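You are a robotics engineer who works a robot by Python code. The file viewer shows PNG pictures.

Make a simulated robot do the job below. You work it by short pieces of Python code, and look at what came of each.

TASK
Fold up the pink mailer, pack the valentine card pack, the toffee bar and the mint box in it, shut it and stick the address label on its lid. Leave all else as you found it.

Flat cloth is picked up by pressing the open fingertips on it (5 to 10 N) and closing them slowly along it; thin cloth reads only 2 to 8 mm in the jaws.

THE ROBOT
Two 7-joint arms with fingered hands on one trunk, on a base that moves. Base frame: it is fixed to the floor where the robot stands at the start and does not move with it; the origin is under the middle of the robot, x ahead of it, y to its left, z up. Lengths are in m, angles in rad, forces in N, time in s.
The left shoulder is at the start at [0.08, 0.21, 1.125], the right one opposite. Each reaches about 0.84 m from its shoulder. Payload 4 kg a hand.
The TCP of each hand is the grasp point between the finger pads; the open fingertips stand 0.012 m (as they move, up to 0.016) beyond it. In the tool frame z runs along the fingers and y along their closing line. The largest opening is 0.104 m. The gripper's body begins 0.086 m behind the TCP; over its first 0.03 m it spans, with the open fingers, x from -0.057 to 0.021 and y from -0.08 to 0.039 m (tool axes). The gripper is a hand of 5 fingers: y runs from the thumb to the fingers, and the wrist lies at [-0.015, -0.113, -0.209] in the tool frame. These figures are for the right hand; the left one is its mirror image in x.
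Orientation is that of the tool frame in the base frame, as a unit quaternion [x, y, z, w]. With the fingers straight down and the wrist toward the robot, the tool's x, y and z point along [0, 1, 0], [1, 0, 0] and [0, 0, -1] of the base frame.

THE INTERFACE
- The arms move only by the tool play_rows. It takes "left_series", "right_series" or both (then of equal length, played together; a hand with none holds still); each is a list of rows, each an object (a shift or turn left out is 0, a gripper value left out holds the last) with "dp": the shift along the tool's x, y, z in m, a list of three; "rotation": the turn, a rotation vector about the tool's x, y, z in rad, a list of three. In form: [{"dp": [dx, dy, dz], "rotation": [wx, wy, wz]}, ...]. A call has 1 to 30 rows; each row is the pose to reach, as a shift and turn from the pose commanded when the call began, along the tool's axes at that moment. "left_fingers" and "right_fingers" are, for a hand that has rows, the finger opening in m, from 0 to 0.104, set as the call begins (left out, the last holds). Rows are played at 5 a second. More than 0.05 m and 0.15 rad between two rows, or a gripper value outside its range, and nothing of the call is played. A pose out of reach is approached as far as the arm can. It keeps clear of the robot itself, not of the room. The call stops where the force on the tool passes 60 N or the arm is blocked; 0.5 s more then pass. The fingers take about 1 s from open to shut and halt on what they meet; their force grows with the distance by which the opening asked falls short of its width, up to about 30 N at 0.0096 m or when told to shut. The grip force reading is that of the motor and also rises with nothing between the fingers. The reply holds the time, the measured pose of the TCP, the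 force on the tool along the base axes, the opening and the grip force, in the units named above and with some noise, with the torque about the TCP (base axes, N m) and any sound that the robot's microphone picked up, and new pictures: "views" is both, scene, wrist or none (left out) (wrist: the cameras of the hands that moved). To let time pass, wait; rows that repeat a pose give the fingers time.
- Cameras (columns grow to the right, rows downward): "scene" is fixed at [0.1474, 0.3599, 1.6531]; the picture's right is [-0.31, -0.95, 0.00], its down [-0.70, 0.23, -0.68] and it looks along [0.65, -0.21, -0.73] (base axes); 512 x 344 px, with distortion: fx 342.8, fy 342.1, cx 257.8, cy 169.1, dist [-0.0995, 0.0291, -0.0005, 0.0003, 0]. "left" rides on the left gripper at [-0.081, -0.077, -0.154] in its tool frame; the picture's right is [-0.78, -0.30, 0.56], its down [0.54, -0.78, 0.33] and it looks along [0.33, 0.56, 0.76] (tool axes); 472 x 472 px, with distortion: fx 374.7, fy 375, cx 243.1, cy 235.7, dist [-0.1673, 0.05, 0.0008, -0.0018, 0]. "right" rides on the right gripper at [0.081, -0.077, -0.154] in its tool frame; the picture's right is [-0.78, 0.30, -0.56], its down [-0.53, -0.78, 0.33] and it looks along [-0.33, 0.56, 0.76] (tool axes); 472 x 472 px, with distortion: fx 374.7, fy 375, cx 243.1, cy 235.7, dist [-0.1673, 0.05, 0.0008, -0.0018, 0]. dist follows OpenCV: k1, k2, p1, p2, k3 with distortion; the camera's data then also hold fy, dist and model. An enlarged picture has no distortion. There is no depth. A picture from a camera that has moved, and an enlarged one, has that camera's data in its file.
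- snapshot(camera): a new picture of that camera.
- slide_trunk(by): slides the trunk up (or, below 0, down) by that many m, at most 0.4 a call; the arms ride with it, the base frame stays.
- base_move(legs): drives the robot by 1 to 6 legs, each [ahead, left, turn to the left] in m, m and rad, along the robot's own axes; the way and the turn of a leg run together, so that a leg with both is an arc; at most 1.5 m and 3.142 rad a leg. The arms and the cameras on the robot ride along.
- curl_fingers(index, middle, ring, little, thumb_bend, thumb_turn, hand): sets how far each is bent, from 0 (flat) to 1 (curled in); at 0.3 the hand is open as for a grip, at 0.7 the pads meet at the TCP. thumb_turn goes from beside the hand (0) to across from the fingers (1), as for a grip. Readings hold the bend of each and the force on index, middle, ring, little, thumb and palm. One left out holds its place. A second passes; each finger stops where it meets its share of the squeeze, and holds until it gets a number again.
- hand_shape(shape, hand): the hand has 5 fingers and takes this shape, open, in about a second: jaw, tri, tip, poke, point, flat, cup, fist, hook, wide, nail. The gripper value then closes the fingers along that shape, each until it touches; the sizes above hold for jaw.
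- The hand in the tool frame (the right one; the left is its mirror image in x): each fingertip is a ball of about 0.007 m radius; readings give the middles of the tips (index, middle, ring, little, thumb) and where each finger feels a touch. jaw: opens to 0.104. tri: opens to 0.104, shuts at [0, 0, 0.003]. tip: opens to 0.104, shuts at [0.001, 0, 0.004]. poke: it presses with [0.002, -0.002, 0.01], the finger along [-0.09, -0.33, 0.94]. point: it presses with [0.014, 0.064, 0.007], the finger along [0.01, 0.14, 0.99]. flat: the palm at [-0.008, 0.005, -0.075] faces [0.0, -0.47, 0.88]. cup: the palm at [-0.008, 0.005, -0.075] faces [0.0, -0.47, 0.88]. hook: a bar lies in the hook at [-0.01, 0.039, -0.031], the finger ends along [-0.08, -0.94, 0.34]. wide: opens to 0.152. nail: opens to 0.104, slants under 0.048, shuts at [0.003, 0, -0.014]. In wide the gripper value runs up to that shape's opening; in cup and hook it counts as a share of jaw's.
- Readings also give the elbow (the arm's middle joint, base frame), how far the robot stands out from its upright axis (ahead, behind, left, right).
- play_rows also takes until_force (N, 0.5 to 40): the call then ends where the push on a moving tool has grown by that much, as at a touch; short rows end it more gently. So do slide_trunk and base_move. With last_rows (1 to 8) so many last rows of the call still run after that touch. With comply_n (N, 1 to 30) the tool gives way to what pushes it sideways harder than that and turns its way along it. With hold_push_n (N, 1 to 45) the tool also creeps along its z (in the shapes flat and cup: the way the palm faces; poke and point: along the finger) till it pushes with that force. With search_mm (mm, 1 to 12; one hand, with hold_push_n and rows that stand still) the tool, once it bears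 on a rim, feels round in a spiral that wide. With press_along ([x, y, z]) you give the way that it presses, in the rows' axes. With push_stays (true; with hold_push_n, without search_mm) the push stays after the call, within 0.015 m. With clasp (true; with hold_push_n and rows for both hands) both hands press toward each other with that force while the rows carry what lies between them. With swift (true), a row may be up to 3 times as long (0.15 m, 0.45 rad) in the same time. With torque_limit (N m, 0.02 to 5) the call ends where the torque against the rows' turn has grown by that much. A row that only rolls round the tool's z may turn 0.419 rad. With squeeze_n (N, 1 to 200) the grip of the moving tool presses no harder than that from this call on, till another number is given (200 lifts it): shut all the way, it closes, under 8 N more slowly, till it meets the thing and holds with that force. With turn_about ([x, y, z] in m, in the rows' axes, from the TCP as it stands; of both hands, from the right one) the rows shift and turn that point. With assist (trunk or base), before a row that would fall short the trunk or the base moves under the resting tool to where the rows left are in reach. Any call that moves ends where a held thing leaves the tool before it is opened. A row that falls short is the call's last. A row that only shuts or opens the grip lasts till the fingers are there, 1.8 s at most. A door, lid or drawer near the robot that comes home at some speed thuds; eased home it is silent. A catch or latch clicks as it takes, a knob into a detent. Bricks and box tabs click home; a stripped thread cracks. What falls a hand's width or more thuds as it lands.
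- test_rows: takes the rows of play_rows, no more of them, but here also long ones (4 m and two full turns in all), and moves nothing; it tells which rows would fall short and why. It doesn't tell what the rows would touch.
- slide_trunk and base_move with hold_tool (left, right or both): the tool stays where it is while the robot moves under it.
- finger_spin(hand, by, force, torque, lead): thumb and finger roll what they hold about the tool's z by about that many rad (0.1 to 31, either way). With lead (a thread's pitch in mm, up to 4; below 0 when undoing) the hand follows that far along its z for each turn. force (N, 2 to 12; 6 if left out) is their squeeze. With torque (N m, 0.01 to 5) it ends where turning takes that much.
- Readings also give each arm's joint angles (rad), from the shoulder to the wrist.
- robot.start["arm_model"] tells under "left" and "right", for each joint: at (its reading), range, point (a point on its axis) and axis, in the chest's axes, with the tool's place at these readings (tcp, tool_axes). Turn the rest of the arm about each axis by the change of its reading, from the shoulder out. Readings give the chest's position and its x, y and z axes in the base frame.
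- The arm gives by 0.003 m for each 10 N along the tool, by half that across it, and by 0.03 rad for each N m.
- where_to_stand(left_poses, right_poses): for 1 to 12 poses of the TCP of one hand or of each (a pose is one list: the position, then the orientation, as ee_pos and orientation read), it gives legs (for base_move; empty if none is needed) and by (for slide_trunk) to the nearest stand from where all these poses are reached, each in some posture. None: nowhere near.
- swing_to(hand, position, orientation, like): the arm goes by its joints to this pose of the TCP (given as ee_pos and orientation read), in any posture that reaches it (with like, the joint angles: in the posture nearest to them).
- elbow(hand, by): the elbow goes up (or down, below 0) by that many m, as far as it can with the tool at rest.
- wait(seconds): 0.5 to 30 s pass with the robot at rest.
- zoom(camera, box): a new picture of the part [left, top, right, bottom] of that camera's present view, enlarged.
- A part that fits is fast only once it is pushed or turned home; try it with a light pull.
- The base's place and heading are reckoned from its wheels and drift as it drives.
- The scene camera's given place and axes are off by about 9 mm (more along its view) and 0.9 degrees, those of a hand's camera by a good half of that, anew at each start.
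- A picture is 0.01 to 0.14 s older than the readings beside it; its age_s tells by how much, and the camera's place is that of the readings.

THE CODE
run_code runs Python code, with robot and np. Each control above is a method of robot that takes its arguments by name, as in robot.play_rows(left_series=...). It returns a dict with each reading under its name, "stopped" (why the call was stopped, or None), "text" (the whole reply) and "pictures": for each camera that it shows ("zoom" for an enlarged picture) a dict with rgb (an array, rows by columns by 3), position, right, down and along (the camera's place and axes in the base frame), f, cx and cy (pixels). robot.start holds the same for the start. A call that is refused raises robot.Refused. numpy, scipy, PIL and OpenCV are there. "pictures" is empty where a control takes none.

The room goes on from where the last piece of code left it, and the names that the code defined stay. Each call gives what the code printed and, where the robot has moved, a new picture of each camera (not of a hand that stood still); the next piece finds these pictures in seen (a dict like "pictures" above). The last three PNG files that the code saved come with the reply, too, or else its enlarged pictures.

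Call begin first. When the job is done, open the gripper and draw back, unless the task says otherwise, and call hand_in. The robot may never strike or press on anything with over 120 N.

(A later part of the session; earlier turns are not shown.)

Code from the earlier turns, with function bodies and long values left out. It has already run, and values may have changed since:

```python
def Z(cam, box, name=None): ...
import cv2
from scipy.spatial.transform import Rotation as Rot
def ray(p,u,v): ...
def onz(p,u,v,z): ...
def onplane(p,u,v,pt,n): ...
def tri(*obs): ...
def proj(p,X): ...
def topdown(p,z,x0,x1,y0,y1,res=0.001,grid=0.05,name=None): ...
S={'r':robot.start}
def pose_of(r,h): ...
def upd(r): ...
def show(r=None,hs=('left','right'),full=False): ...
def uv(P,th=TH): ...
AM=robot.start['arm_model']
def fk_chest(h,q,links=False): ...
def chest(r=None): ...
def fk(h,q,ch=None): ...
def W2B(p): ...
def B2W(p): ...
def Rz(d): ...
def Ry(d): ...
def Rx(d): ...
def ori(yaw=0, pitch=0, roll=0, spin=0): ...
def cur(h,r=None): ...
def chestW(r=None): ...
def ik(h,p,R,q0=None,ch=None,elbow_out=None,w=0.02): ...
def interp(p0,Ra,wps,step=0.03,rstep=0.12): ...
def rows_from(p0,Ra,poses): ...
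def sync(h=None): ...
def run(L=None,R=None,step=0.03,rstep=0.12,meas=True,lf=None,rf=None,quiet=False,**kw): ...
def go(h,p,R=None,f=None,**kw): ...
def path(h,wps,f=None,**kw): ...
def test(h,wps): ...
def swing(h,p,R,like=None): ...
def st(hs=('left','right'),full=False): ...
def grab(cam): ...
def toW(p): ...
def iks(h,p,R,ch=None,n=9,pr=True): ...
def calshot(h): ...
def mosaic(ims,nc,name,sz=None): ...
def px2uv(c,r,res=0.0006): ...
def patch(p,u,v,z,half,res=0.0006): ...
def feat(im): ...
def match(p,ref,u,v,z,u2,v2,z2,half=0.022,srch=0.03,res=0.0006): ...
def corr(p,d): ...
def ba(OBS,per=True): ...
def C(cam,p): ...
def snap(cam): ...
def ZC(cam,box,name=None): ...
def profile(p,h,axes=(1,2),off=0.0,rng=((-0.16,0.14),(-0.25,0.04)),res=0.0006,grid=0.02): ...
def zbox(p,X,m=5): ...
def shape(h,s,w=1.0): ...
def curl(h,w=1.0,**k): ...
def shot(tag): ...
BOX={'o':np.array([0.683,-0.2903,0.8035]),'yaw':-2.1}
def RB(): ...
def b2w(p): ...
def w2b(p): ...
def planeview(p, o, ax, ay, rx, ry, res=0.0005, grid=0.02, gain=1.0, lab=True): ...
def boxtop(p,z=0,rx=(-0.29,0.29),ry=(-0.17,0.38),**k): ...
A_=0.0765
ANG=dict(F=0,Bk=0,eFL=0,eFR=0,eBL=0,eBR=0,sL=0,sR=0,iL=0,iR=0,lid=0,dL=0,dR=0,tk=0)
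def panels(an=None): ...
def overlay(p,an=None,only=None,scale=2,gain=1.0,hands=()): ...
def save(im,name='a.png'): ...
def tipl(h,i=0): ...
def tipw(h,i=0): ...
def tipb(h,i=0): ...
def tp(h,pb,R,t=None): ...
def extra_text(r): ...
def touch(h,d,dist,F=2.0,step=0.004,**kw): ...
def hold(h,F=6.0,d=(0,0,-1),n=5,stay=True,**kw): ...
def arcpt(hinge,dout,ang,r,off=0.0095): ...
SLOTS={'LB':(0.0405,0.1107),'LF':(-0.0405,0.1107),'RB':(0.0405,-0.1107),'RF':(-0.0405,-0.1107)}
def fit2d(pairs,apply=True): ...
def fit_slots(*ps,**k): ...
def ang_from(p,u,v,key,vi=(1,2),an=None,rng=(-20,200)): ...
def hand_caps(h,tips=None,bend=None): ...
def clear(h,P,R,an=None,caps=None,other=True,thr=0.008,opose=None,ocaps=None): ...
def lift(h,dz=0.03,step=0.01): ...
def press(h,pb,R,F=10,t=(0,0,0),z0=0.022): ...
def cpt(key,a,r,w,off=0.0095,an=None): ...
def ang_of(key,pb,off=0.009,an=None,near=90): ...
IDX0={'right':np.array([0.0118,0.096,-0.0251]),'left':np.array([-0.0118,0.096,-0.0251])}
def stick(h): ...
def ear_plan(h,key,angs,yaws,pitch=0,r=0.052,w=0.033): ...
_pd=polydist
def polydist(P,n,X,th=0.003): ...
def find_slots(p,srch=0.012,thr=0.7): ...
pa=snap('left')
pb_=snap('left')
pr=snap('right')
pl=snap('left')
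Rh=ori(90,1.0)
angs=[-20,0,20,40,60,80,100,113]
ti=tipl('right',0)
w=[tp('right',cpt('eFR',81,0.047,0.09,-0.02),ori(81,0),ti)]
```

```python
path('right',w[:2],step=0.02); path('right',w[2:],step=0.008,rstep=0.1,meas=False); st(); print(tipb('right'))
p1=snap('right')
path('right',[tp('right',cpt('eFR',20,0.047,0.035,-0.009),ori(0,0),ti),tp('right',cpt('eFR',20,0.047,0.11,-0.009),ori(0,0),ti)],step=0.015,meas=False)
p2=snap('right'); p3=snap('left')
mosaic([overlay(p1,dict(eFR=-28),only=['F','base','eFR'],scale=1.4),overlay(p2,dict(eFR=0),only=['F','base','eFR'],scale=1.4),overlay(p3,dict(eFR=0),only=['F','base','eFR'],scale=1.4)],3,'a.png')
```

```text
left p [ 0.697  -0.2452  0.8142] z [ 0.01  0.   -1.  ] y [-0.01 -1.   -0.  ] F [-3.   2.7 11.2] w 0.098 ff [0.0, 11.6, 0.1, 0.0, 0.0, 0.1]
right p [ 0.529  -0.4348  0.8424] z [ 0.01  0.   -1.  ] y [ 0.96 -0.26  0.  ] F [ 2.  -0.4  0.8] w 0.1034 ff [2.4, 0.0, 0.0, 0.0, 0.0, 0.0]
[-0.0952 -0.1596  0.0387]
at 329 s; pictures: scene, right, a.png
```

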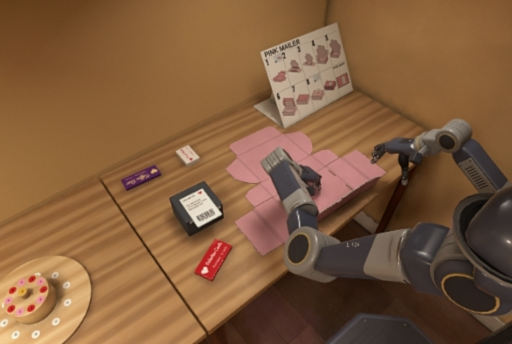

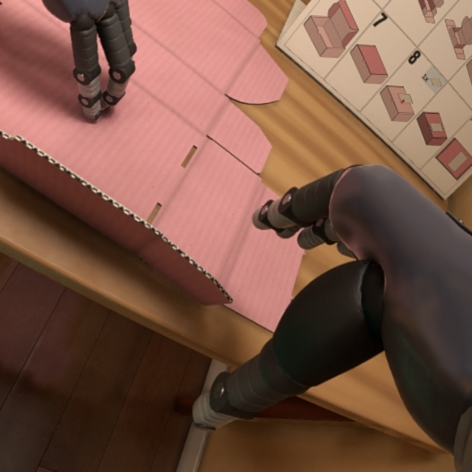

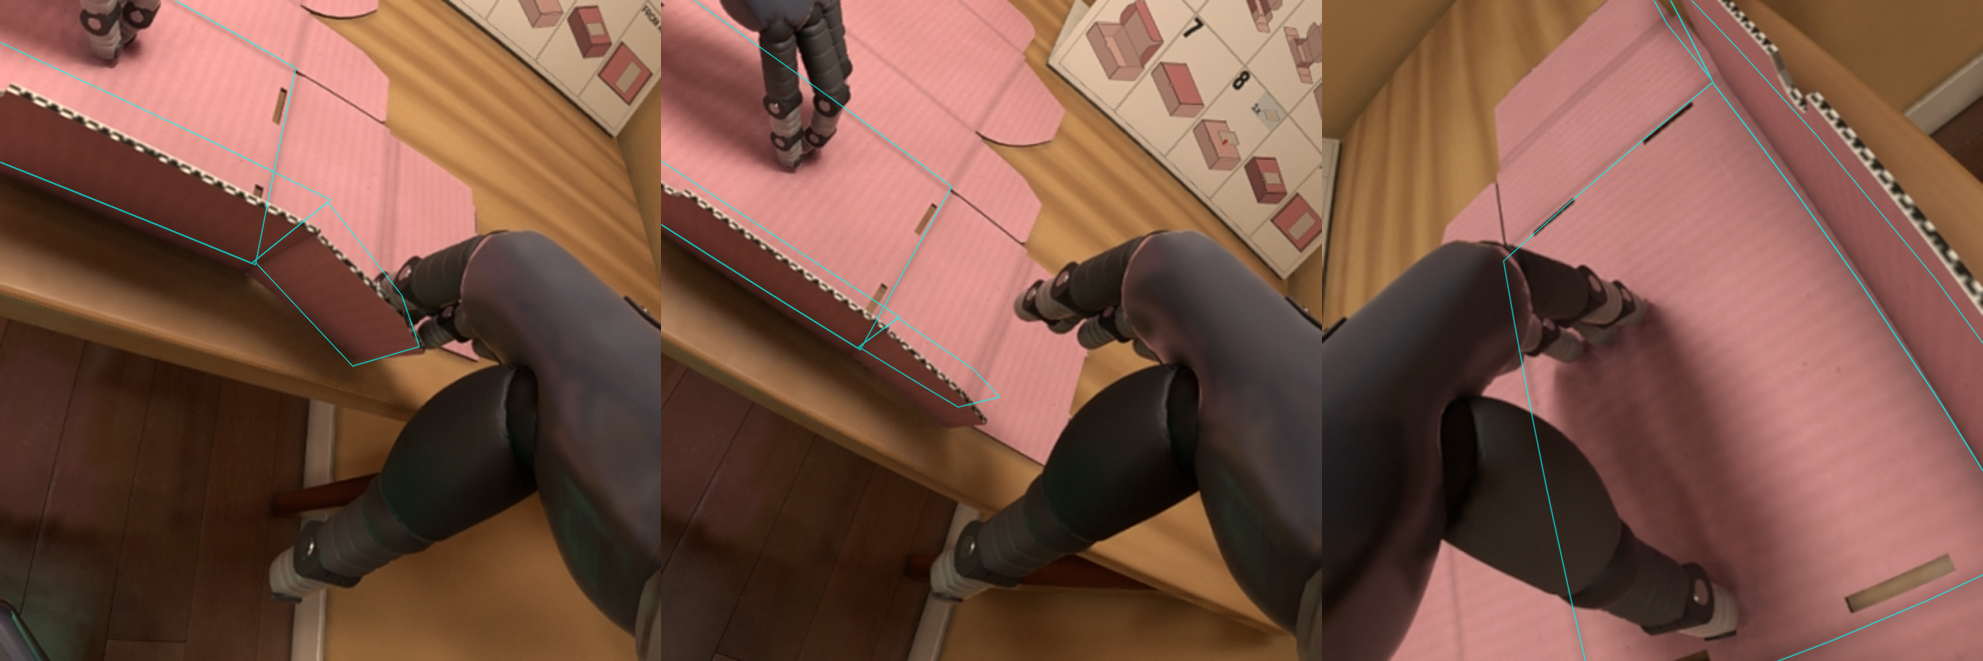

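```python
ANG.update(F=76,eFR=-4)
go('right',[0.47,-0.45,0.97],ori(5,0)); shape('right','flat',1.5); tm=tipl('right',1); Yp=-0.035
def edge_ang(p,key,vi=(1,2),an=None,lo=50,hi=150,frac=(0.05,0.95)):
    """find fold angle at which the fluted (white/black) cut edge lies on the panel's edge vi"""
    g=p['rgb'].astype(np.float32); sat=(g.max(2)-g.min(2))/(g.max(2)+8); gr=g.mean(2)
    var=cv2.GaussianBlur(np.abs(gr-cv2.GaussianBlur(gr,(0,0),2.5)),(0,0),1.2); out=[]
    for a in np.arange(lo,hi,0.5):
        P=panels({**(an or {}),key:a})[key][0]; W=b2w(P[vi[0]]+np.outer(np.linspace(*frac,150),P[vi[1]]-P[vi[0]])); q=proj(p,W)
        ok=(((W-p['position'])@p['along'])>0.05)&(q[:,0]>1)&(q[:,1]>1)&(q[:,0]<g.shape[1]-2)&(q[:,1]<g.shape[0]-2)
        if ok.sum()<30: continue
        v=cv2.remap(var,q[ok,0].astype(np.float32)[None],q[ok,1].astype(np.float32)[None],cv2.INTER_LINEAR)[0]; out.append((np.median(v),a))
    out=np.array(out); m=out[:,0].max(); i=out[:,0].argmax(); s=(out[:,0]>0.7*m)&(np.abs(out[:,1]-out[i,1])<5)
    return round(float((out[s,0]*out[s,1]).sum()/out[s,0].sum()),1), round(float(m),1)
print(edge_ang(snap('left'),'F'))
path('right',[tp('right',[-0.14,Yp,0.06],ori(5,5),tm)])
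path('right',[tp('right',arcpt([-A_,Yp,0],[-1,0,0],a,0.054,0.009),ori(5,3),tm) for a in (72,90,100,110,120,132)],step=0.006)
print(tipb('right',1)); st(); upd(robot.wait(seconds=2)); p1=snap('left'); print(edge_ang(p1,'F')); st('right')
path('right',[tp('right',arcpt([-A_,Yp,0],[-1,0,0],a,0.054,0.009),ori(5,3),tm) for a in (110,90)]+[tp('right',[-0.13,Yp,0.06],ori(5,3),tm)],step=0.008,meas=False)
for dt in (0.5,3,10,20,30):
    upd(robot.wait(seconds=dt)); p2=snap('left'); print(S['r']['t'],edge_ang(p2,'F'))
mosaic([overlay(p1,dict(F=128),only=['F','base'],scale=1.6),overlay(p2,dict(F=90),only=['F','base'],scale=1.6)],2,'a.png')
```

```text
(77.5, 25.1)
[-0.0443 -0.0338  0.0489]
left p [ 0.6965 -0.2468  0.8134] z [ 0.01  0.   -1.  ] y [-0.01 -1.   -0.  ] F [-0.  -0.9 11.1] w 0.0983 ff [0.1, 10.9, 0.1, 0.0, 0.0, 0.0]
right p [ 0.5333 -0.3165  0.8245] z [ 0.06  0.01 -1.  ] y [1.   0.08 0.06] F [-4.2 -0.2  0.3] w 0.0 ff [0.1, 5.3, 0.1, 0.0, 0.1, 0.0]
(130.7, 13.5)
right p [ 0.5336 -0.3166  0.8246] z [ 0.06  0.01 -1.  ] y [1.   0.08 0.06] F [-3.8 -0.1  0.7] w 0.0 ff [0.0, 4.5, 0.0, 0.0, 0.0, 0.0]
345.4 (100.0, 23.3)
348.4 (100.0, 24.2)
358.4 (99.3, 23.1)
378.4 (99.3, 24.2)
408.4 (99.3, 24.2)
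at 408 s; pictures: scene, right, a.png
```

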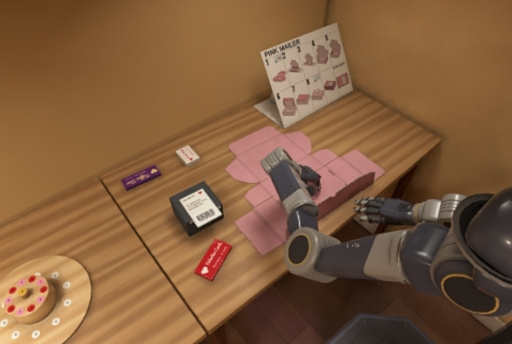

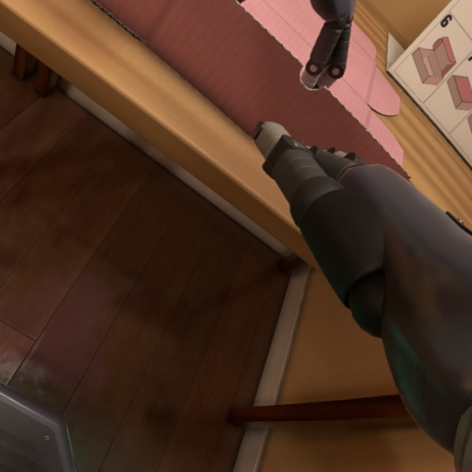

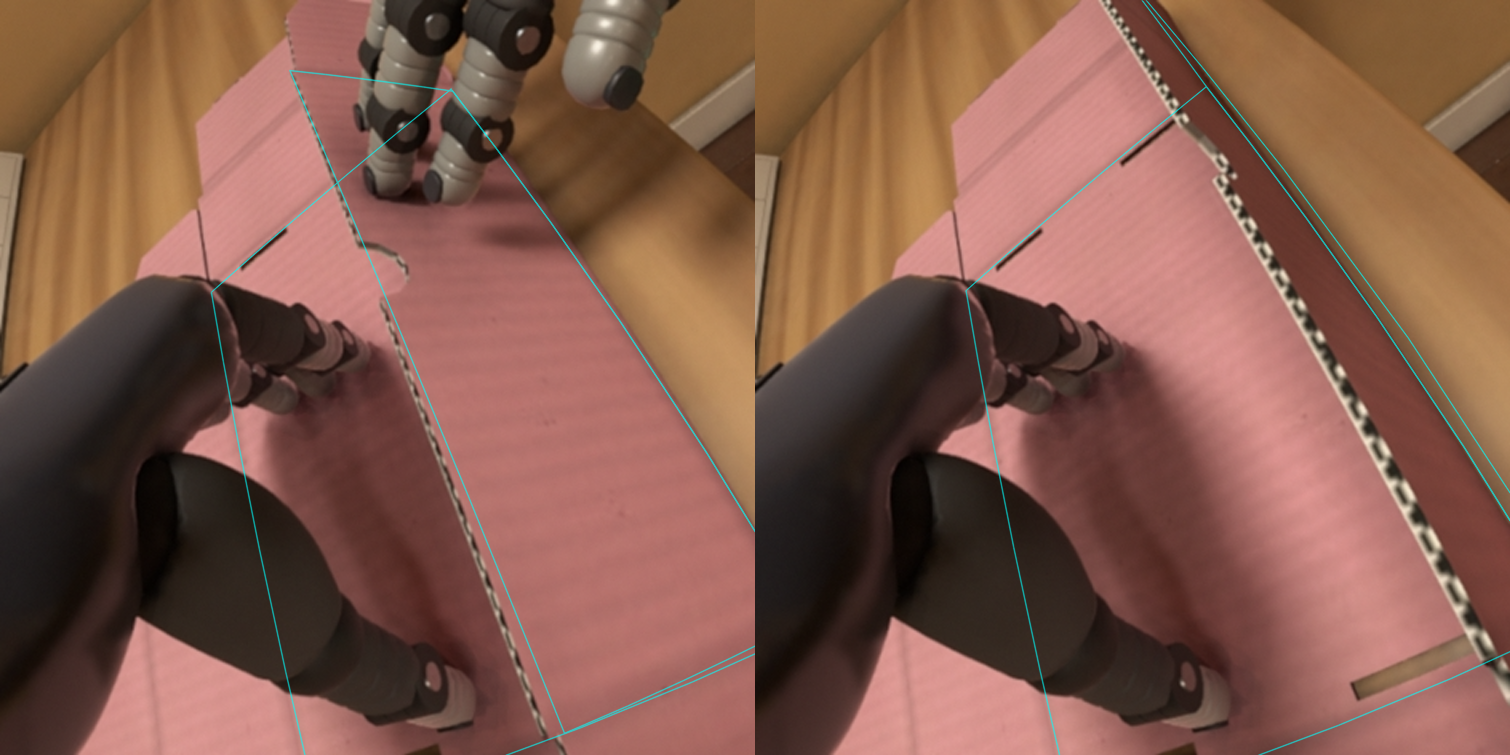

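```python
ANG.update(F=99,eFR=-4)
go('right',*tp('right',[-0.11,-0.09,0.13],ori(15,-20),tm)); stick('right'); t0=IDX0['right']; Rr=ori(15,-32)
w=[tp('right',[-0.045,-0.085,0.10],Rr,t0),tp('right',[-0.045,-0.085,0.06],Rr,t0),tp('right',[-0.072,-0.085,0.06],Rr,t0)]
print([clear('right',*x) for x in w[:2]],clear('right',*w[2],dict(F=86)))
path('right',w[:2]); path('right',w[2:],step=0.005); print(tipb('right'),edge_ang(snap('left'),'F'))
path('right',[tp('right',[-0.05,-0.085,0.06],Rr,t0),tp('right',[-0.05,-0.085,0.11],Rr,t0)],step=0.015)
ANG['F']=edge_ang(snap('left'),'F')[0]; print(ANG['F'])
```

```text
[[], [('F', 'index2', 7), ('F', 'index3', 8)]] [('F', 'index2', -3), ('F', 'index3', -3)]
[-0.072  -0.084   0.0596] (87.2, 29.9)
87.5
at 420 s; pictures: scene, right
```

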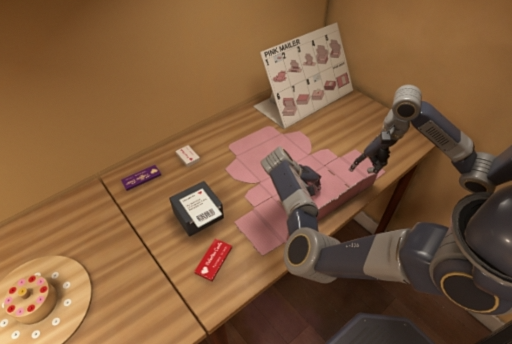

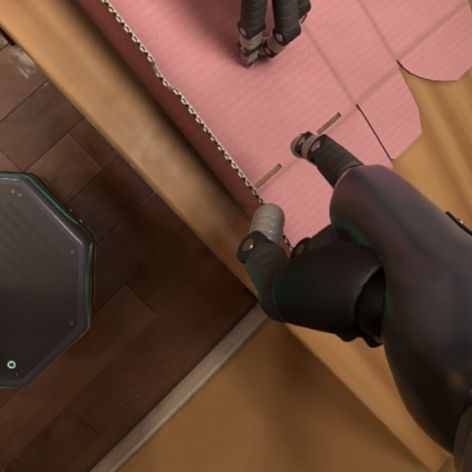

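```python
def do_ear(h,key,angs,yaws,pitch=-5,r=0.052,w=0.022,pre=None):
    ws=[tp(h,cpt(key,a,r,w),ori(yw,pitch),IDX0[h]) for a,yw in zip(angs,yaws)]
    for a,x in zip(angs,ws):
        c=[k for k in clear(h,*x,{key:a}) if not (k[0]==key and k[1] in('index3','index2'))]
        if c: print(a,c)
    if pre: path(h,pre)
    path(h,ws[:1]); path(h,ws[1:],step=0.007,rstep=0.1,meas=False)
    print(tipb(h),ang_of(key,tipb(h))); st(); upd(robot.wait(seconds=1))
    path(h,[tp(h,cpt(key,a,r,w),ori(yaws[-1]*0.9,pitch),IDX0[h]) for a in (90,62)],step=0.01,meas=False)
do_ear('right','eFR',[-25,0,20,40,60,80,100,114],[15,15,25,40,55,70,85,90],pre=[tp('right',[-0.125,-0.16,0.11],ori(15,-10),t0)])
go('right',*tp('right',[-0.04,-0.19,0.10],ori(70,0),t0))
p2=snap('left'); p3=snap('right'); ANG['F']=edge_ang(p2,'F')[0]; ANG['eFR']=edge_ang(p3,'eFR',vi=(3,4),lo=50,hi=120)[0]; print(ANG)
mosaic([overlay(p2,only=['F','base','eFR'],scale=1.4),overlay(p3,only=['F','base','eFR'],scale=1.4)],2,'a.png')
```

```text
[-0.0173 -0.0989  0.0288] 113.0
left p [ 0.6967 -0.2461  0.8152] z [ 0.01  0.   -1.  ] y [-0.01 -1.   -0.  ] F [-0.8  0.2 11.3] w 0.0982 ff [0.0, 12.0, 0.0, 0.0, 0.0, 0.0]
right p [ 0.6668 -0.4837  0.8132] z [-0.   -0.08 -1.  ] y [ 0.01  1.   -0.08] F [ 0.3 -1.2  0.3] w 0.0533 ff [0.7, 0.0, 0.1, 0.0, 0.0, 0.0]
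{'F': 88.5, 'Bk': 0, 'eFL': 0, 'eFR': 85.4, 'eBL': 0, 'eBR': 0, 'sL': 0, 'sR': 0, 'iL': 0, 'iR': 0, 'lid': 0, 'dL': 0, 'dR': 0, 'tk': 0}
at 436 s; pictures: scene, right, a.png
```

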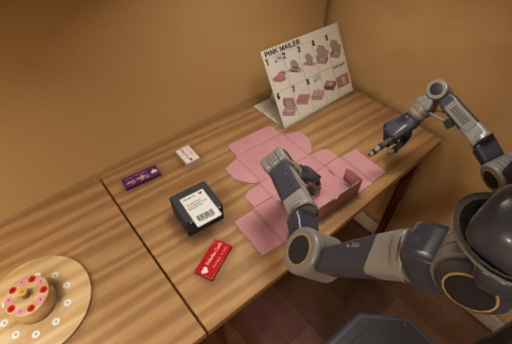

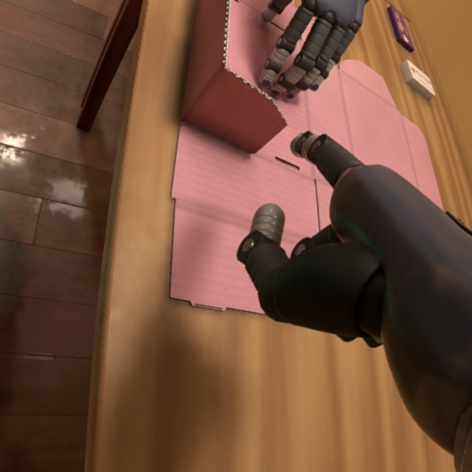

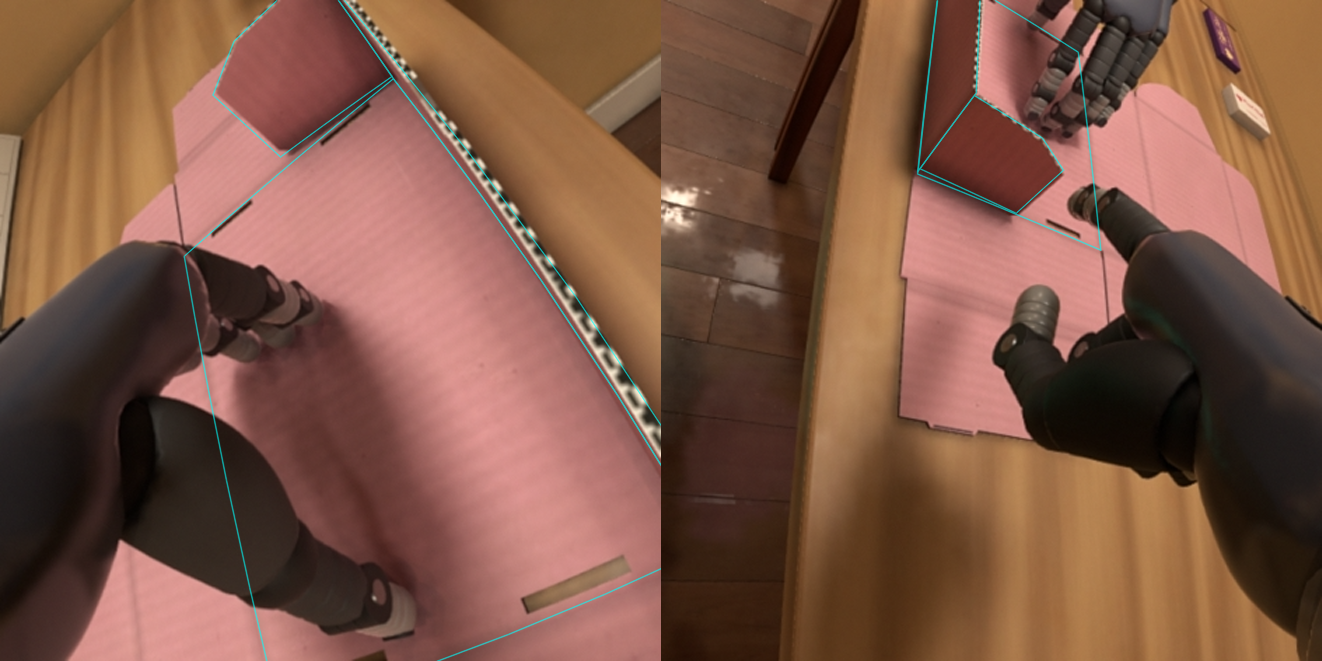

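```python
lift('left',0.11,0.02); go('left',*tp('left',[-0.08,0.24,0.14],ori(-50,0),[0,0,0]))
go('right',*tp('right',[0.0,-0.15,0.15],ori(80,0),[0,0,0])); shape('right','jaw',1.0); stick('left')
fit_slots(snap('right'),snap('left'))
go('right',*tp('right',[0.01,-0.02,0.12],ori(90,-1),[0,0,0])); press('right',[0.01,-0.02],ori(90,-1),12); st('right')
tl=IDX0['left']
do_ear('left','eFL',[-25,0,20,40,60,80,100,113],[-35,-35,-35,-45,-55,-70,-85,-90],pre=[tp('left',[-0.125,0.165,0.11],ori(-35,-5),tl)])
go('left',*tp('left',[-0.04,0.19,0.10],ori(-70,0),tl))
p2=snap('right'); p3=snap('left'); ANG['F']=edge_ang(p2,'F')[0]; ANG['eFL']=edge_ang(p3,'eFL',vi=(3,4),lo=50,hi=120)[0]; print(ANG)
mosaic([overlay(p3,only=['F','base','eFL'],scale=1.4),overlay(p2,only=['F','base','eFL'],scale=1.4)],2,'a.png')
```

```text
{'LB': 0.96, 'LF': 0.93}
{'LB': 0.95}
box o [ 0.6819 -0.2834] yaw -1.83 res mm [0.5 0.2 0.6]
None 
right p [ 0.6929 -0.3025  0.8155] z [ 0.01  0.01 -1.  ] y [0.02 1.   0.01] F [-1.4 -3.1 13. ] w 0.096 ff [0.0, 13.2, 0.0, 0.0, 0.0, 0.0]
-25 [('eFL', 'index1', 8)]
[-0.0256  0.1046  0.0244] 111.0
left p [ 0.6739 -0.0816  0.811 ] z [-0.    0.09 -1.  ] y [-0.04 -1.   -0.09] F [0.7 0.6 0. ] w 0.0501 ff [0.8, 0.0, 0.0, 0.0, 0.1, 0.1]
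right p [ 0.6928 -0.3026  0.8137] z [ 0.01  0.01 -1.  ] y [0.02 1.   0.01] F [-2.5 -2.9 11.4] w 0.096 ff [0.0, 12.8, 0.0, 0.0, 0.0, 0.1]
{'F': 92.0, 'Bk': 0, 'eFL': 83.1, 'eFR': 85.4, 'eBL': 0, 'eBR': 0, 'sL': 0, 'sR': 0, 'iL': 0, 'iR': 0, 'lid': 0, 'dL': 0, 'dR': 0, 'tk': 0}
at 472 s; pictures: scene, right, left, a.png
```

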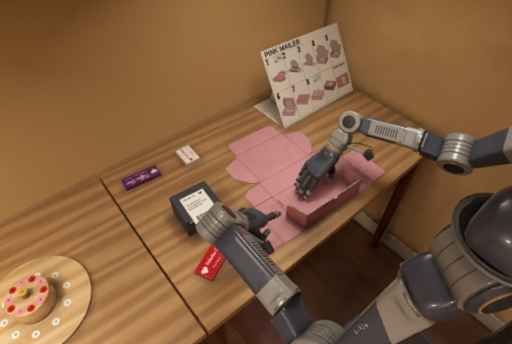

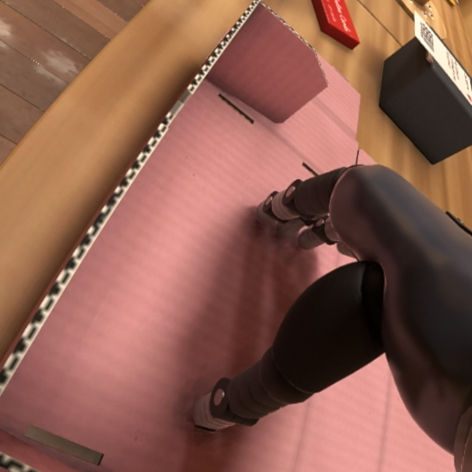

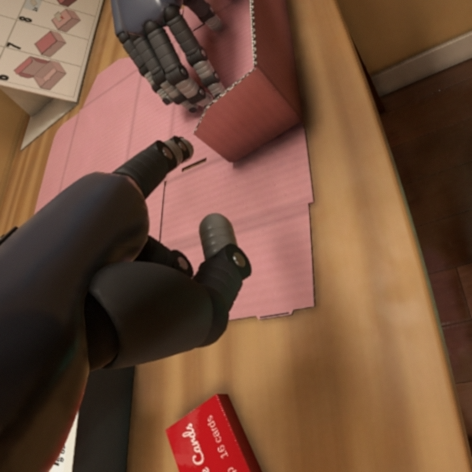

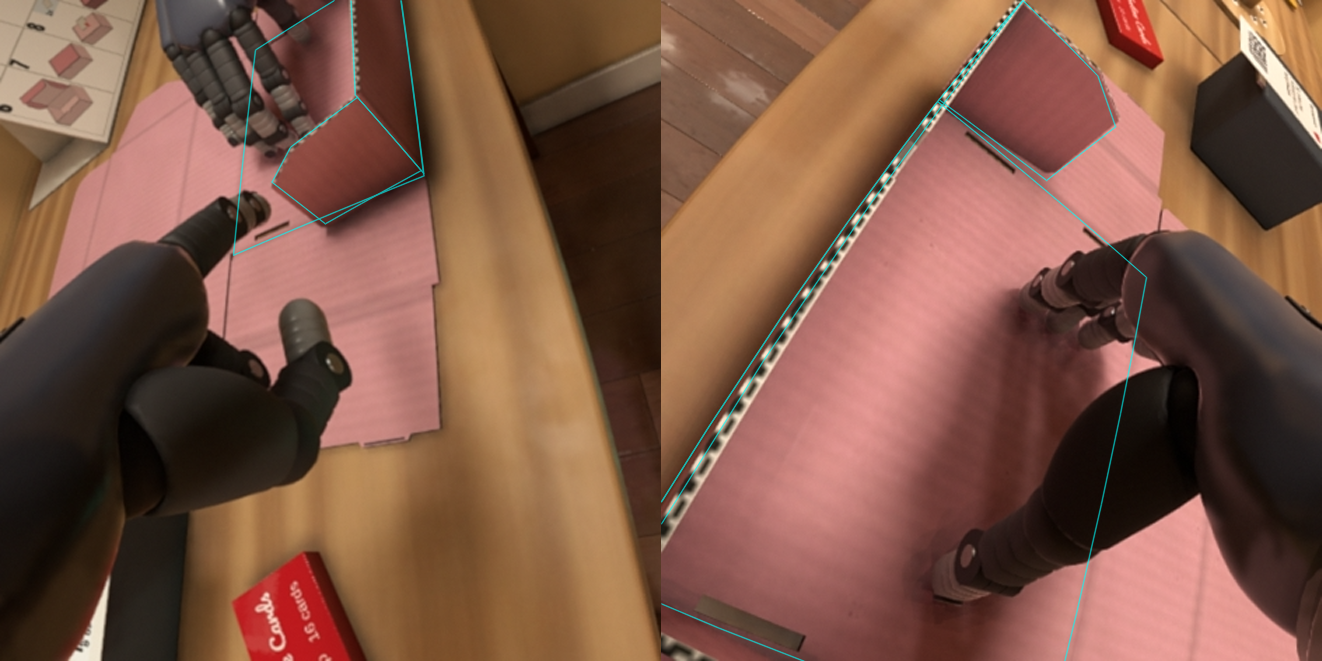

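```python
ANG.update(F=90,eFL=82,eFR=85)
lift('right',0.12,0.02); go('right',*tp('right',[-0.02,-0.2,0.2],ori(60,0),[0,0,0])); go('left',*tp('left',[-0.03,0.2,0.2],ori(-60,0),[0,0,0]))
pr=snap('right'); pl=snap('left'); fit_slots(pr,pl)
FT_=np.array([0,0.77,0.63]); FT_/=np.linalg.norm(FT_); NT_=np.array([0,-FT_[2],FT_[1]])
def Rfn(f,n):
    f=np.array(f,float); f/=np.linalg.norm(f); n=np.array(n,float); n-=f*(n@f); n/=np.linalg.norm(n)
    return np.stack([f,n,np.cross(f,n)],1)@np.stack([FT_,NT_,np.cross(FT_,NT_)],1).T
def dirv(yaw,down): 
    return np.array([np.cos(np.radians(yaw))*np.cos(np.radians(down)),np.sin(np.radians(yaw))*np.cos(np.radians(down)),-np.sin(np.radians(down))])
def iks2(h,p,R,ch=None,seeds=None):
    ch=ch or chestW(); rg=np.array(AM[h]['range']); rs=np.random.RandomState(0); out=[]
    for k in range(14):
        q0=np.array([rs.uniform(-0.6,1.3),rs.uniform(0,1.2),rs.uniform(-1.5,0.3),1.5,rs.uniform(-2.5,2.5),rs.choice([-1,1]),rs.uniform(-2.5,2.5)])
        q,e1,e2=ik(h,np.array(p,float),R,q0,ch,w=0.05)
        if e1<0.002 and e2<0.01: out.append((np.minimum(q-rg[:,0],rg[:,1]-q).min(),q,fk(h,q,ch)[2][3]))
    out.sort(key=lambda x:-x[0])
    for m,q,e in out[:4]: print('  ',q.round(2),'elbow',e.round(2),'margin %.2f'%m)
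    if not out: print('   none')
    return out
c,Rc=chestW(); ch2=(c+[0.16,0,-0.08],Rc); tmf=np.array([-0.0108,0.1038,-0.0148])
print('spatula'); iks2('right',*tp('right',[0.235,-0.18,0.007],Rfn(dirv(72,18),[0,0,1]),tmf),ch2)
print('90'); iks2('right',*tp('right',[0.086,-0.09,0.13],Rfn(dirv(85,0),[-1,0,0]),tmf),ch2)
print('125'); iks2('right',*tp('right',[0.012,-0.09,0.11],Rfn(dirv(90,0),[-0.82,0,-0.57]),tmf),ch2)
print('thumb scoop'); iks2('right',*tp('right',[0.168,-0.163,0.007],ori(55,0),[0.003,-0.018,-0.016]),ch2)
print('left hold'); iks2('left',*tp('left',[0.0,0.02,0.012],ori(-90,0),[0,0,0]),ch2)
sc=snap('scene'); print([onz(sc,*q,0.3) for q in [(330,330),(360,314),(405,322)]])
```

```text
{'LB': 0.97, 'RB': 0.93}
{'LB': 0.93, 'RB': 0.96}
box o [ 0.6826 -0.2858] yaw -1.45 res mm [1.5 0.6 1.2 1.5]
spatula
   [ 0.72  0.92 -1.03  0.35  2.33 -1.59  1.12] elbow [ 0.55 -0.64  1.  ] margin 0.32
   [ 0.68  0.88 -0.73  0.35  2.06 -1.63  1.15] elbow [ 0.56 -0.63  0.99] margin 0.32
   [ 0.75  1.03 -1.73  0.35 -0.12  1.54 -2.12] elbow [ 0.57 -0.67  1.04] margin 0.31
   [ 0.73  0.94 -1.15  0.35 -0.69  1.58 -2.03] elbow [ 0.56 -0.65  1.01] margin 0.31
90
   [ 1.07  1.24 -2.15  1.14 -0.05  1.51  2.49] elbow [ 0.52 -0.74  1.11] margin 0.41
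   [ 1.    1.32 -2.29  1.14  0.11  1.52  2.39] elbow [ 0.54 -0.73  1.13] margin 0.28
   [ 1.19  0.75 -1.4   1.14  2.29 -1.73 -0.2 ] elbow [ 0.45 -0.67  0.97] margin 0.27
   [ 1.2   0.88 -1.6   1.14 -0.66  1.65  2.85] elbow [ 0.46 -0.7   1.  ] margin 0.15
125
   [ 1.4   0.85 -1.75  1.29 -0.84  1.63  2.22] elbow [ 0.41 -0.7   1.  ] margin 0.38
   [ 1.4   0.84 -1.74  1.29  2.28 -1.63 -0.92] elbow [ 0.41 -0.7   1.  ] margin 0.37
   [ 1.18  1.26 -2.27  1.29 -0.19  1.4   1.82] elbow [ 0.49 -0.75  1.11] margin 0.30
   [ 1.1   1.34 -2.4   1.29 -0.02  1.39  1.71] elbow [ 0.51 -0.75  1.14] margin 0.17
thumb scoop
   [ 0.85  1.15 -1.73  1.27  1.58 -0.74 -0.64] elbow [ 0.56 -0.7   1.07] margin 0.83
   [ 0.85  1.18 -1.77  1.27  1.63 -0.71 -0.65] elbow [ 0.56 -0.7   1.08] margin 0.79
   [ 0.84  1.2  -1.8   1.27  1.66 -0.69 -0.65] elbow [ 0.56 -0.7   1.09] margin 0.76
   [ 0.51  0.56 -0.57  1.27  0.8  -1.34 -0.92] elbow [ 0.51 -0.56  0.93] margin 0.67
left hold
   [ 0.71  0.65 -1.46  1.71 -2.05  1.27  2.38] elbow [0.52 0.08 0.95] margin 0.63
   [ 0.72  0.79 -1.58  1.71 -1.95  1.14  2.44] elbow [0.54 0.1  0.98] margin 0.57
   [ 0.54  1.4  -2.08  1.71  1.7  -0.51 -0.6 ] elbow [0.64 0.11 1.15] margin 0.49
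   [ 0.5   0.36 -1.    1.71  0.86 -1.52 -0.94] elbow [0.47 0.01 0.91] margin 0.48
[array([ 0.4172, -0.1985,  0.3   ]), array([ 0.385 , -0.3366,  0.3   ]), array([ 0.2485, -0.4509,  0.3   ])]
at 482 s; pictures: scene, right, left
```

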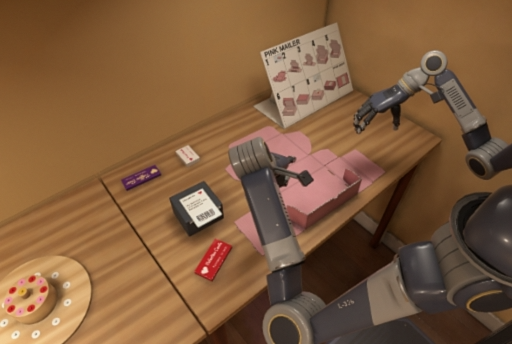

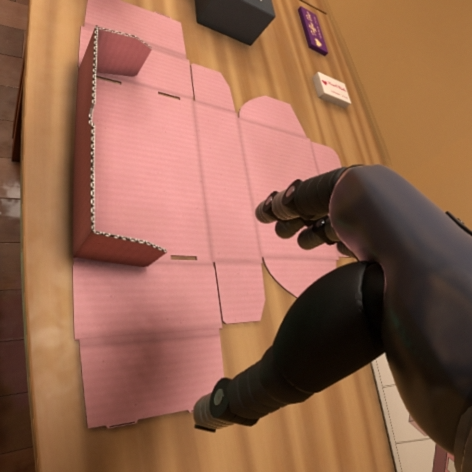

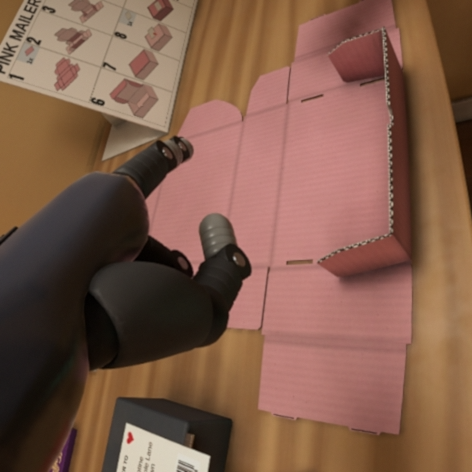

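```python
r=upd(robot.base_move(legs=[[0.14,0,0]])); print(r['stopped'],extra_text(r),r['robot x, y, heading']); sync()
r=upd(robot.slide_trunk(by=-0.04)); sync(); print(chestW()[0])
run(L=[tp('left',[0.03,0.2,0.2],ori(-70,0),[0,0,0])],R=[tp('right',[0.03,-0.2,0.2],ori(70,0),[0,0,0])]); st(full=True)
pr=snap('right'); pl=snap('left'); fit_slots(pr,pl)
mosaic([overlay(pl,scale=1.6),overlay(pr,scale=1.6)],2,'a.png')
```

```text
None  [0.3675, -0.1544, 0.337]
[ 0.2943 -0.2649  1.2361]
left p [ 0.7199 -0.0868  1.001 ] z [-0. -0. -1.] y [ 0.32 -0.95  0.  ] F [0.3 0.1 0.2] w 0.051 ff [0.0, 0.0, 0.0, 0.0, 0.0, 0.1]
   j [0.949, 0.812, -0.935, 1.84, 1.304, -1.735, -0.67] elbow [0.4811 0.125  1.0202] bend [0.0, 1.0, 1.0, 1.0, 0.98, 0.87]
right p [ 0.709  -0.4877  0.999 ] z [ 0. -0. -1.] y [0.37 0.93 0.  ] F [-0.2 -0.   0.6] w 0.0953 ff [0.0, 0.0, 0.0, 0.1, 0.0, 0.0]
   j [0.906, 0.686, -0.686, 1.84, 1.192, -1.925, -0.794] elbow [ 0.4676 -0.6232  0.991 ] bend [0.3, 0.3, 0.3, 0.3, 0.35, 0.97]
{'LB': 0.96, 'LF': 0.7, 'RB': 0.94}
{'LB': 0.93, 'RB': 0.97}
box o [ 0.6835 -0.2848] yaw -1.55 res mm [2.1 1.9 1.3 1.8 3. ]
at 490 s; pictures: scene, right, left, a.png
```

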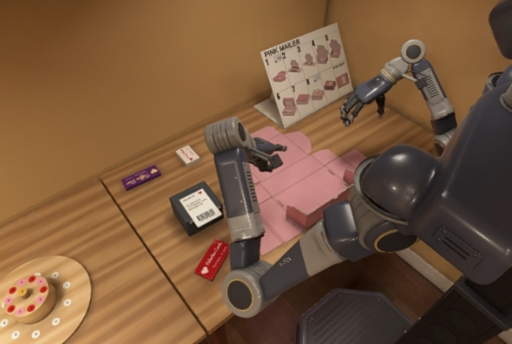

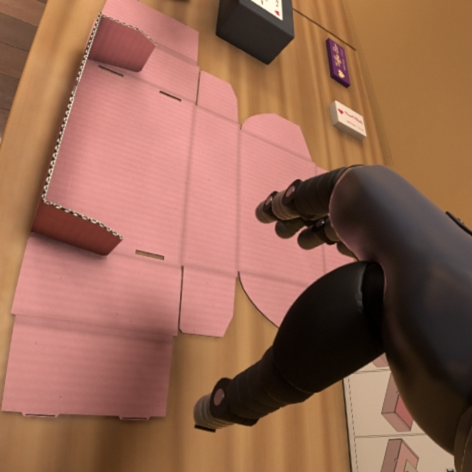

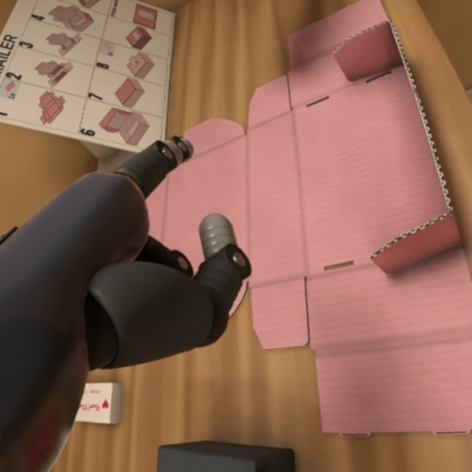

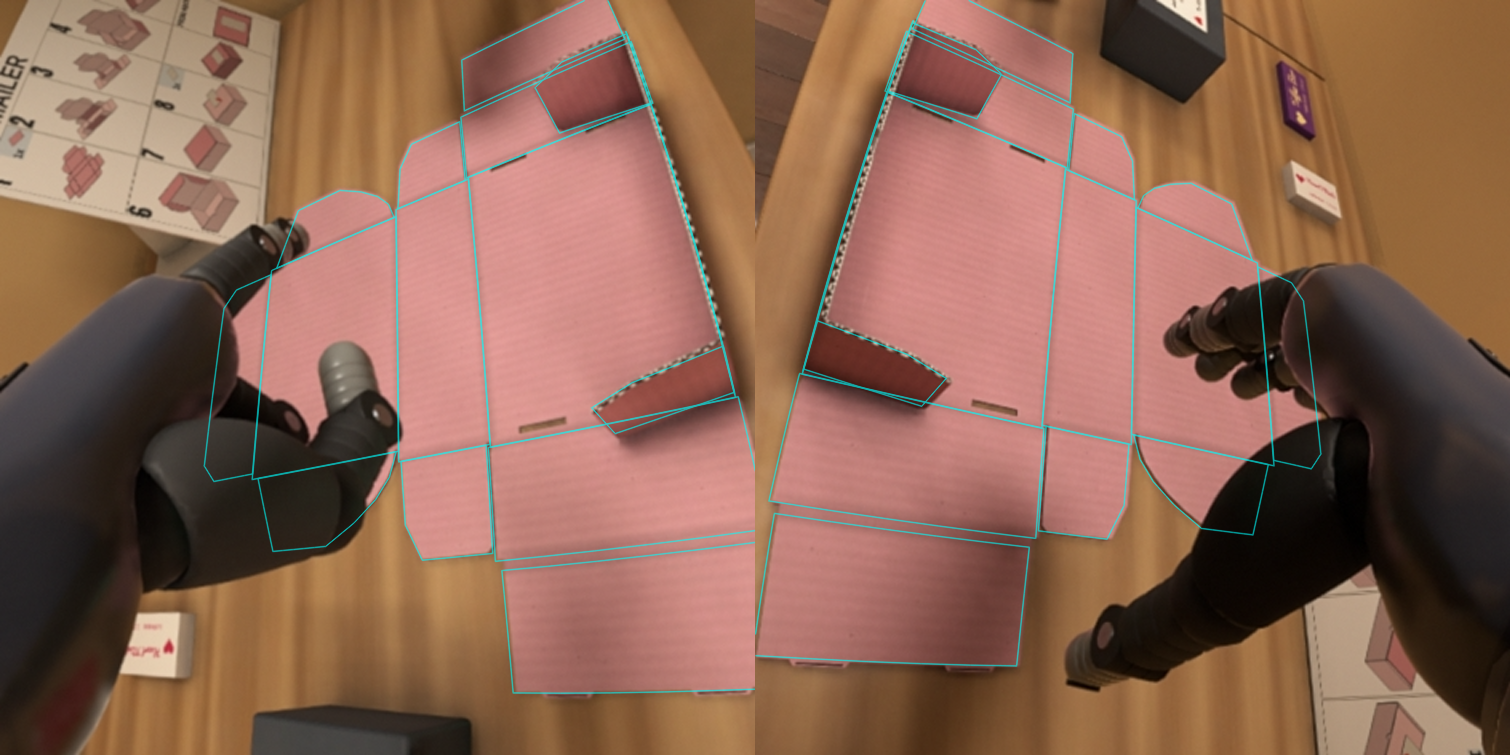

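```python
def grip(h,w,n=6,**kw):
    a={h+'_series':[{'dp':[0,0,0]}]*n,h+'_fingers':w}; r=upd(robot.play_rows(**a,**kw)); 
    if r['stopped']: print(r['stopped'])
    return r
shape('right','nail',1.0)
for w_ in (0.046,0.04,0.03,0.02):
    grip('right',w_); print(w_,S['r']['right_bend'],tipl('right',0),tipl('right',4))
grip('right',0.03)
curl('right',index=1.0,middle=1.0,ring=1.0,little=1.0,w=1.5); print(S['r']['right_bend'],np.array(S['r']['right_fingertips']))
shape('left','jaw',1.0)
z=ZC('right',[180,250,340,410],'a.png')
```

```text
0.046 [0.61, 0.93, 0.95, 0.96, 0.4, 1.0] [ 0.0006  0.03   -0.0142] [ 0.0014 -0.0309 -0.0146]
0.04 [0.64, 0.93, 0.95, 0.96, 0.43, 1.0] [ 0.0018  0.0272 -0.0141] [ 0.0014 -0.0283 -0.0146]
0.03 [0.7, 0.93, 0.95, 0.96, 0.5, 1.0] [ 0.0019  0.0221 -0.0141] [ 0.0013 -0.0232 -0.0147]
0.02 [0.72, 0.93, 0.95, 0.96, 0.5, 1.0] [ 0.0033  0.0179 -0.0144] [ 0.0015 -0.0174 -0.0152]
[1.0, 1.0, 1.0, 1.0, 0.5, 0.99] [[ 0.006  -0.005  -0.0582]
 [-0.0099 -0.0069 -0.0584]
 [-0.0252 -0.0087 -0.0625]
 [-0.0365 -0.0097 -0.0672]
 [ 0.0029 -0.0232 -0.015 ]]
at 508 s; pictures: scene, right, left, a.png
```

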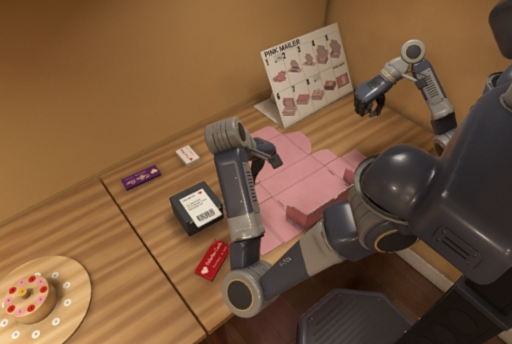

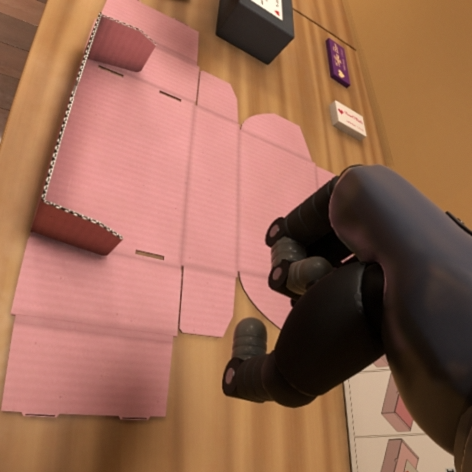

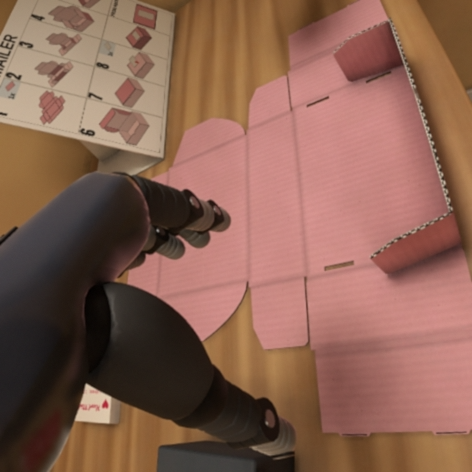

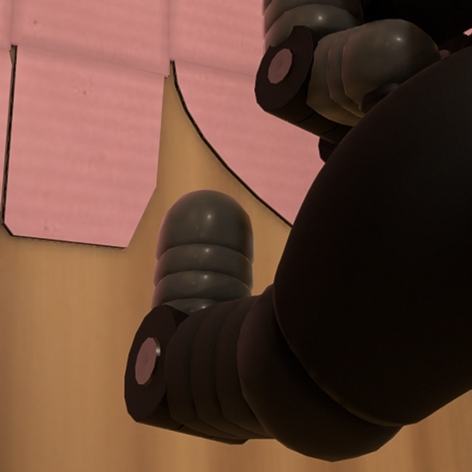

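```python
go('left',*tp('left',[0.005,0.0,0.13],ori(-90,0),[0,0,0])); press('left',[0.005,0.0],ori(-90,0),12); st('left')
tt=tipl('right',4); E0=np.array([0.188,-0.155,0]); dsc=dirv(58,0); Rs=ori(58,0)
def rotB(pb,R,a,hinge=(A_,0,0),axis=(0,-1,0)):
    Q=Rot.from_rotvec(np.radians(a)*np.array(axis,float)).as_matrix(); return np.array(hinge)+Q@(np.array(pb)-hinge), Q@R
p0=E0-0.018*dsc+[0,0,0.008]
print(clear('right',*tp('right',p0,Rs,tt)))
p1=E0+0.014*dsc+[0,0,-0.009]
for a in (15,30,45,60):
    pb,R=rotB(p1,Rs,a); R=rotB(p1,Rs,a-8)[1]; print(a,pb,clear('right',*tp('right',pb,R,tt),dict(Bk=a)))
go('right',*tp('right',p0+[0,0,0.08],Rs,tt)); go('right',*tp('right',p0+[0,0,0.01],Rs,tt))
touch('right',[0,0,-1],0.02,F=2,step=0.002,quiet=True); print(tipb('right',4),S['r']['right_touch']); st('right',True)
save(overlay(snap('right')))
```

```text
None 
left p [ 0.6889 -0.2858  0.8123] z [ 0.   -0.02 -1.  ] y [-0.03 -1.    0.02] F [-1.2  3.4 11.3] w 0.0973 ff [0.0, 10.9, 0.0, 0.0, 0.8, 0.0]
[('table', 'thumb2', 3), ('table', 'thumb3', 2)]
15 [ 0.1937 -0.1431  0.0221] [('lid', 'index1', -5), ('lid', 'index2', -3), ('lid', 'middle1', -3), ('lid', 'middle2', -2), ('lid', 'ring1', 6), ('lid', 'ring2', 8), ('dR', 'index1', -4), ('dR', 'index2', -2), ('dR', 'index3', 6), ('dR', 'little1', 4), ('dR', 'little2', 6), ('dR', 'middle1', -6), ('dR', 'middle2', -5), ('dR', 'middle3', 5), ('dR', 'ring1', -6), ('dR', 'ring2', -5), ('dR', 'ring3', 7), ('dR', 'thumb2', -5), ('dR', 'thumb3', -4)]
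30 [ 0.184  -0.1431  0.0517] [('lid', 'index1', -5), ('lid', 'index2', -3), ('lid', 'middle1', -3), ('lid', 'middle2', -2), ('lid', 'ring1', 6), ('lid', 'ring2', 8), ('dR', 'index1', -4), ('dR', 'index2', -2), ('dR', 'index3', 6), ('dR', 'little1', 4), ('dR', 'little2', 6), ('dR', 'middle1', -6), ('dR', 'middle2', -5), ('dR', 'middle3', 5), ('dR', 'ring1', -6), ('dR', 'ring2', -5), ('dR', 'ring3', 7), ('dR', 'thumb2', -5), ('dR', 'thumb3', -4)]
45 [ 0.167  -0.1431  0.0777] [('lid', 'index1', -5), ('lid', 'index2', -3), ('lid', 'middle1', -3), ('lid', 'middle2', -2), ('lid', 'ring1', 6), ('lid', 'ring2', 8), ('dR', 'index1', -4), ('dR', 'index2', -2), ('dR', 'index3', 6), ('dR', 'little1', 4), ('dR', 'little2', 6), ('dR', 'middle1', -6), ('dR', 'middle2', -5), ('dR', 'middle3', 5), ('dR', 'ring1', -6), ('dR', 'ring2', -5), ('dR', 'ring3', 7), ('dR', 'thumb2', -5), ('dR', 'thumb3', -4)]
60 [ 0.1438 -0.1431  0.0985] [('lid', 'index1', -5), ('lid', 'index2', -3), ('lid', 'middle1', -3), ('lid', 'middle2', -2), ('lid', 'ring1', 6), ('lid', 'ring2', 8), ('dR', 'index1', -4), ('dR', 'index2', -2), ('dR', 'index3', 6), ('dR', 'little1', 4), ('dR', 'little2', 6), ('dR', 'middle1', -6), ('dR', 'middle2', -5), ('dR', 'middle3', 5), ('dR', 'ring1', -6), ('dR', 'ring2', -5), ('dR', 'ring3', 7), ('dR', 'thumb2', -5), ('dR', 'thumb3', -4)]
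Traceback (most recent call last):
  File "code48", line 11, in <module>
    touch('right',[0,0,-1],0.02,F=2,step=0.002,quiet=True); print(tipb('right',4),S['r']['right_touch']); st('right',True)
                                                                                  ~~~~~~^^^^^^^^^^^^^^^
KeyError: 'right_touch'
at 521 s; pictures: scene, right, left
```

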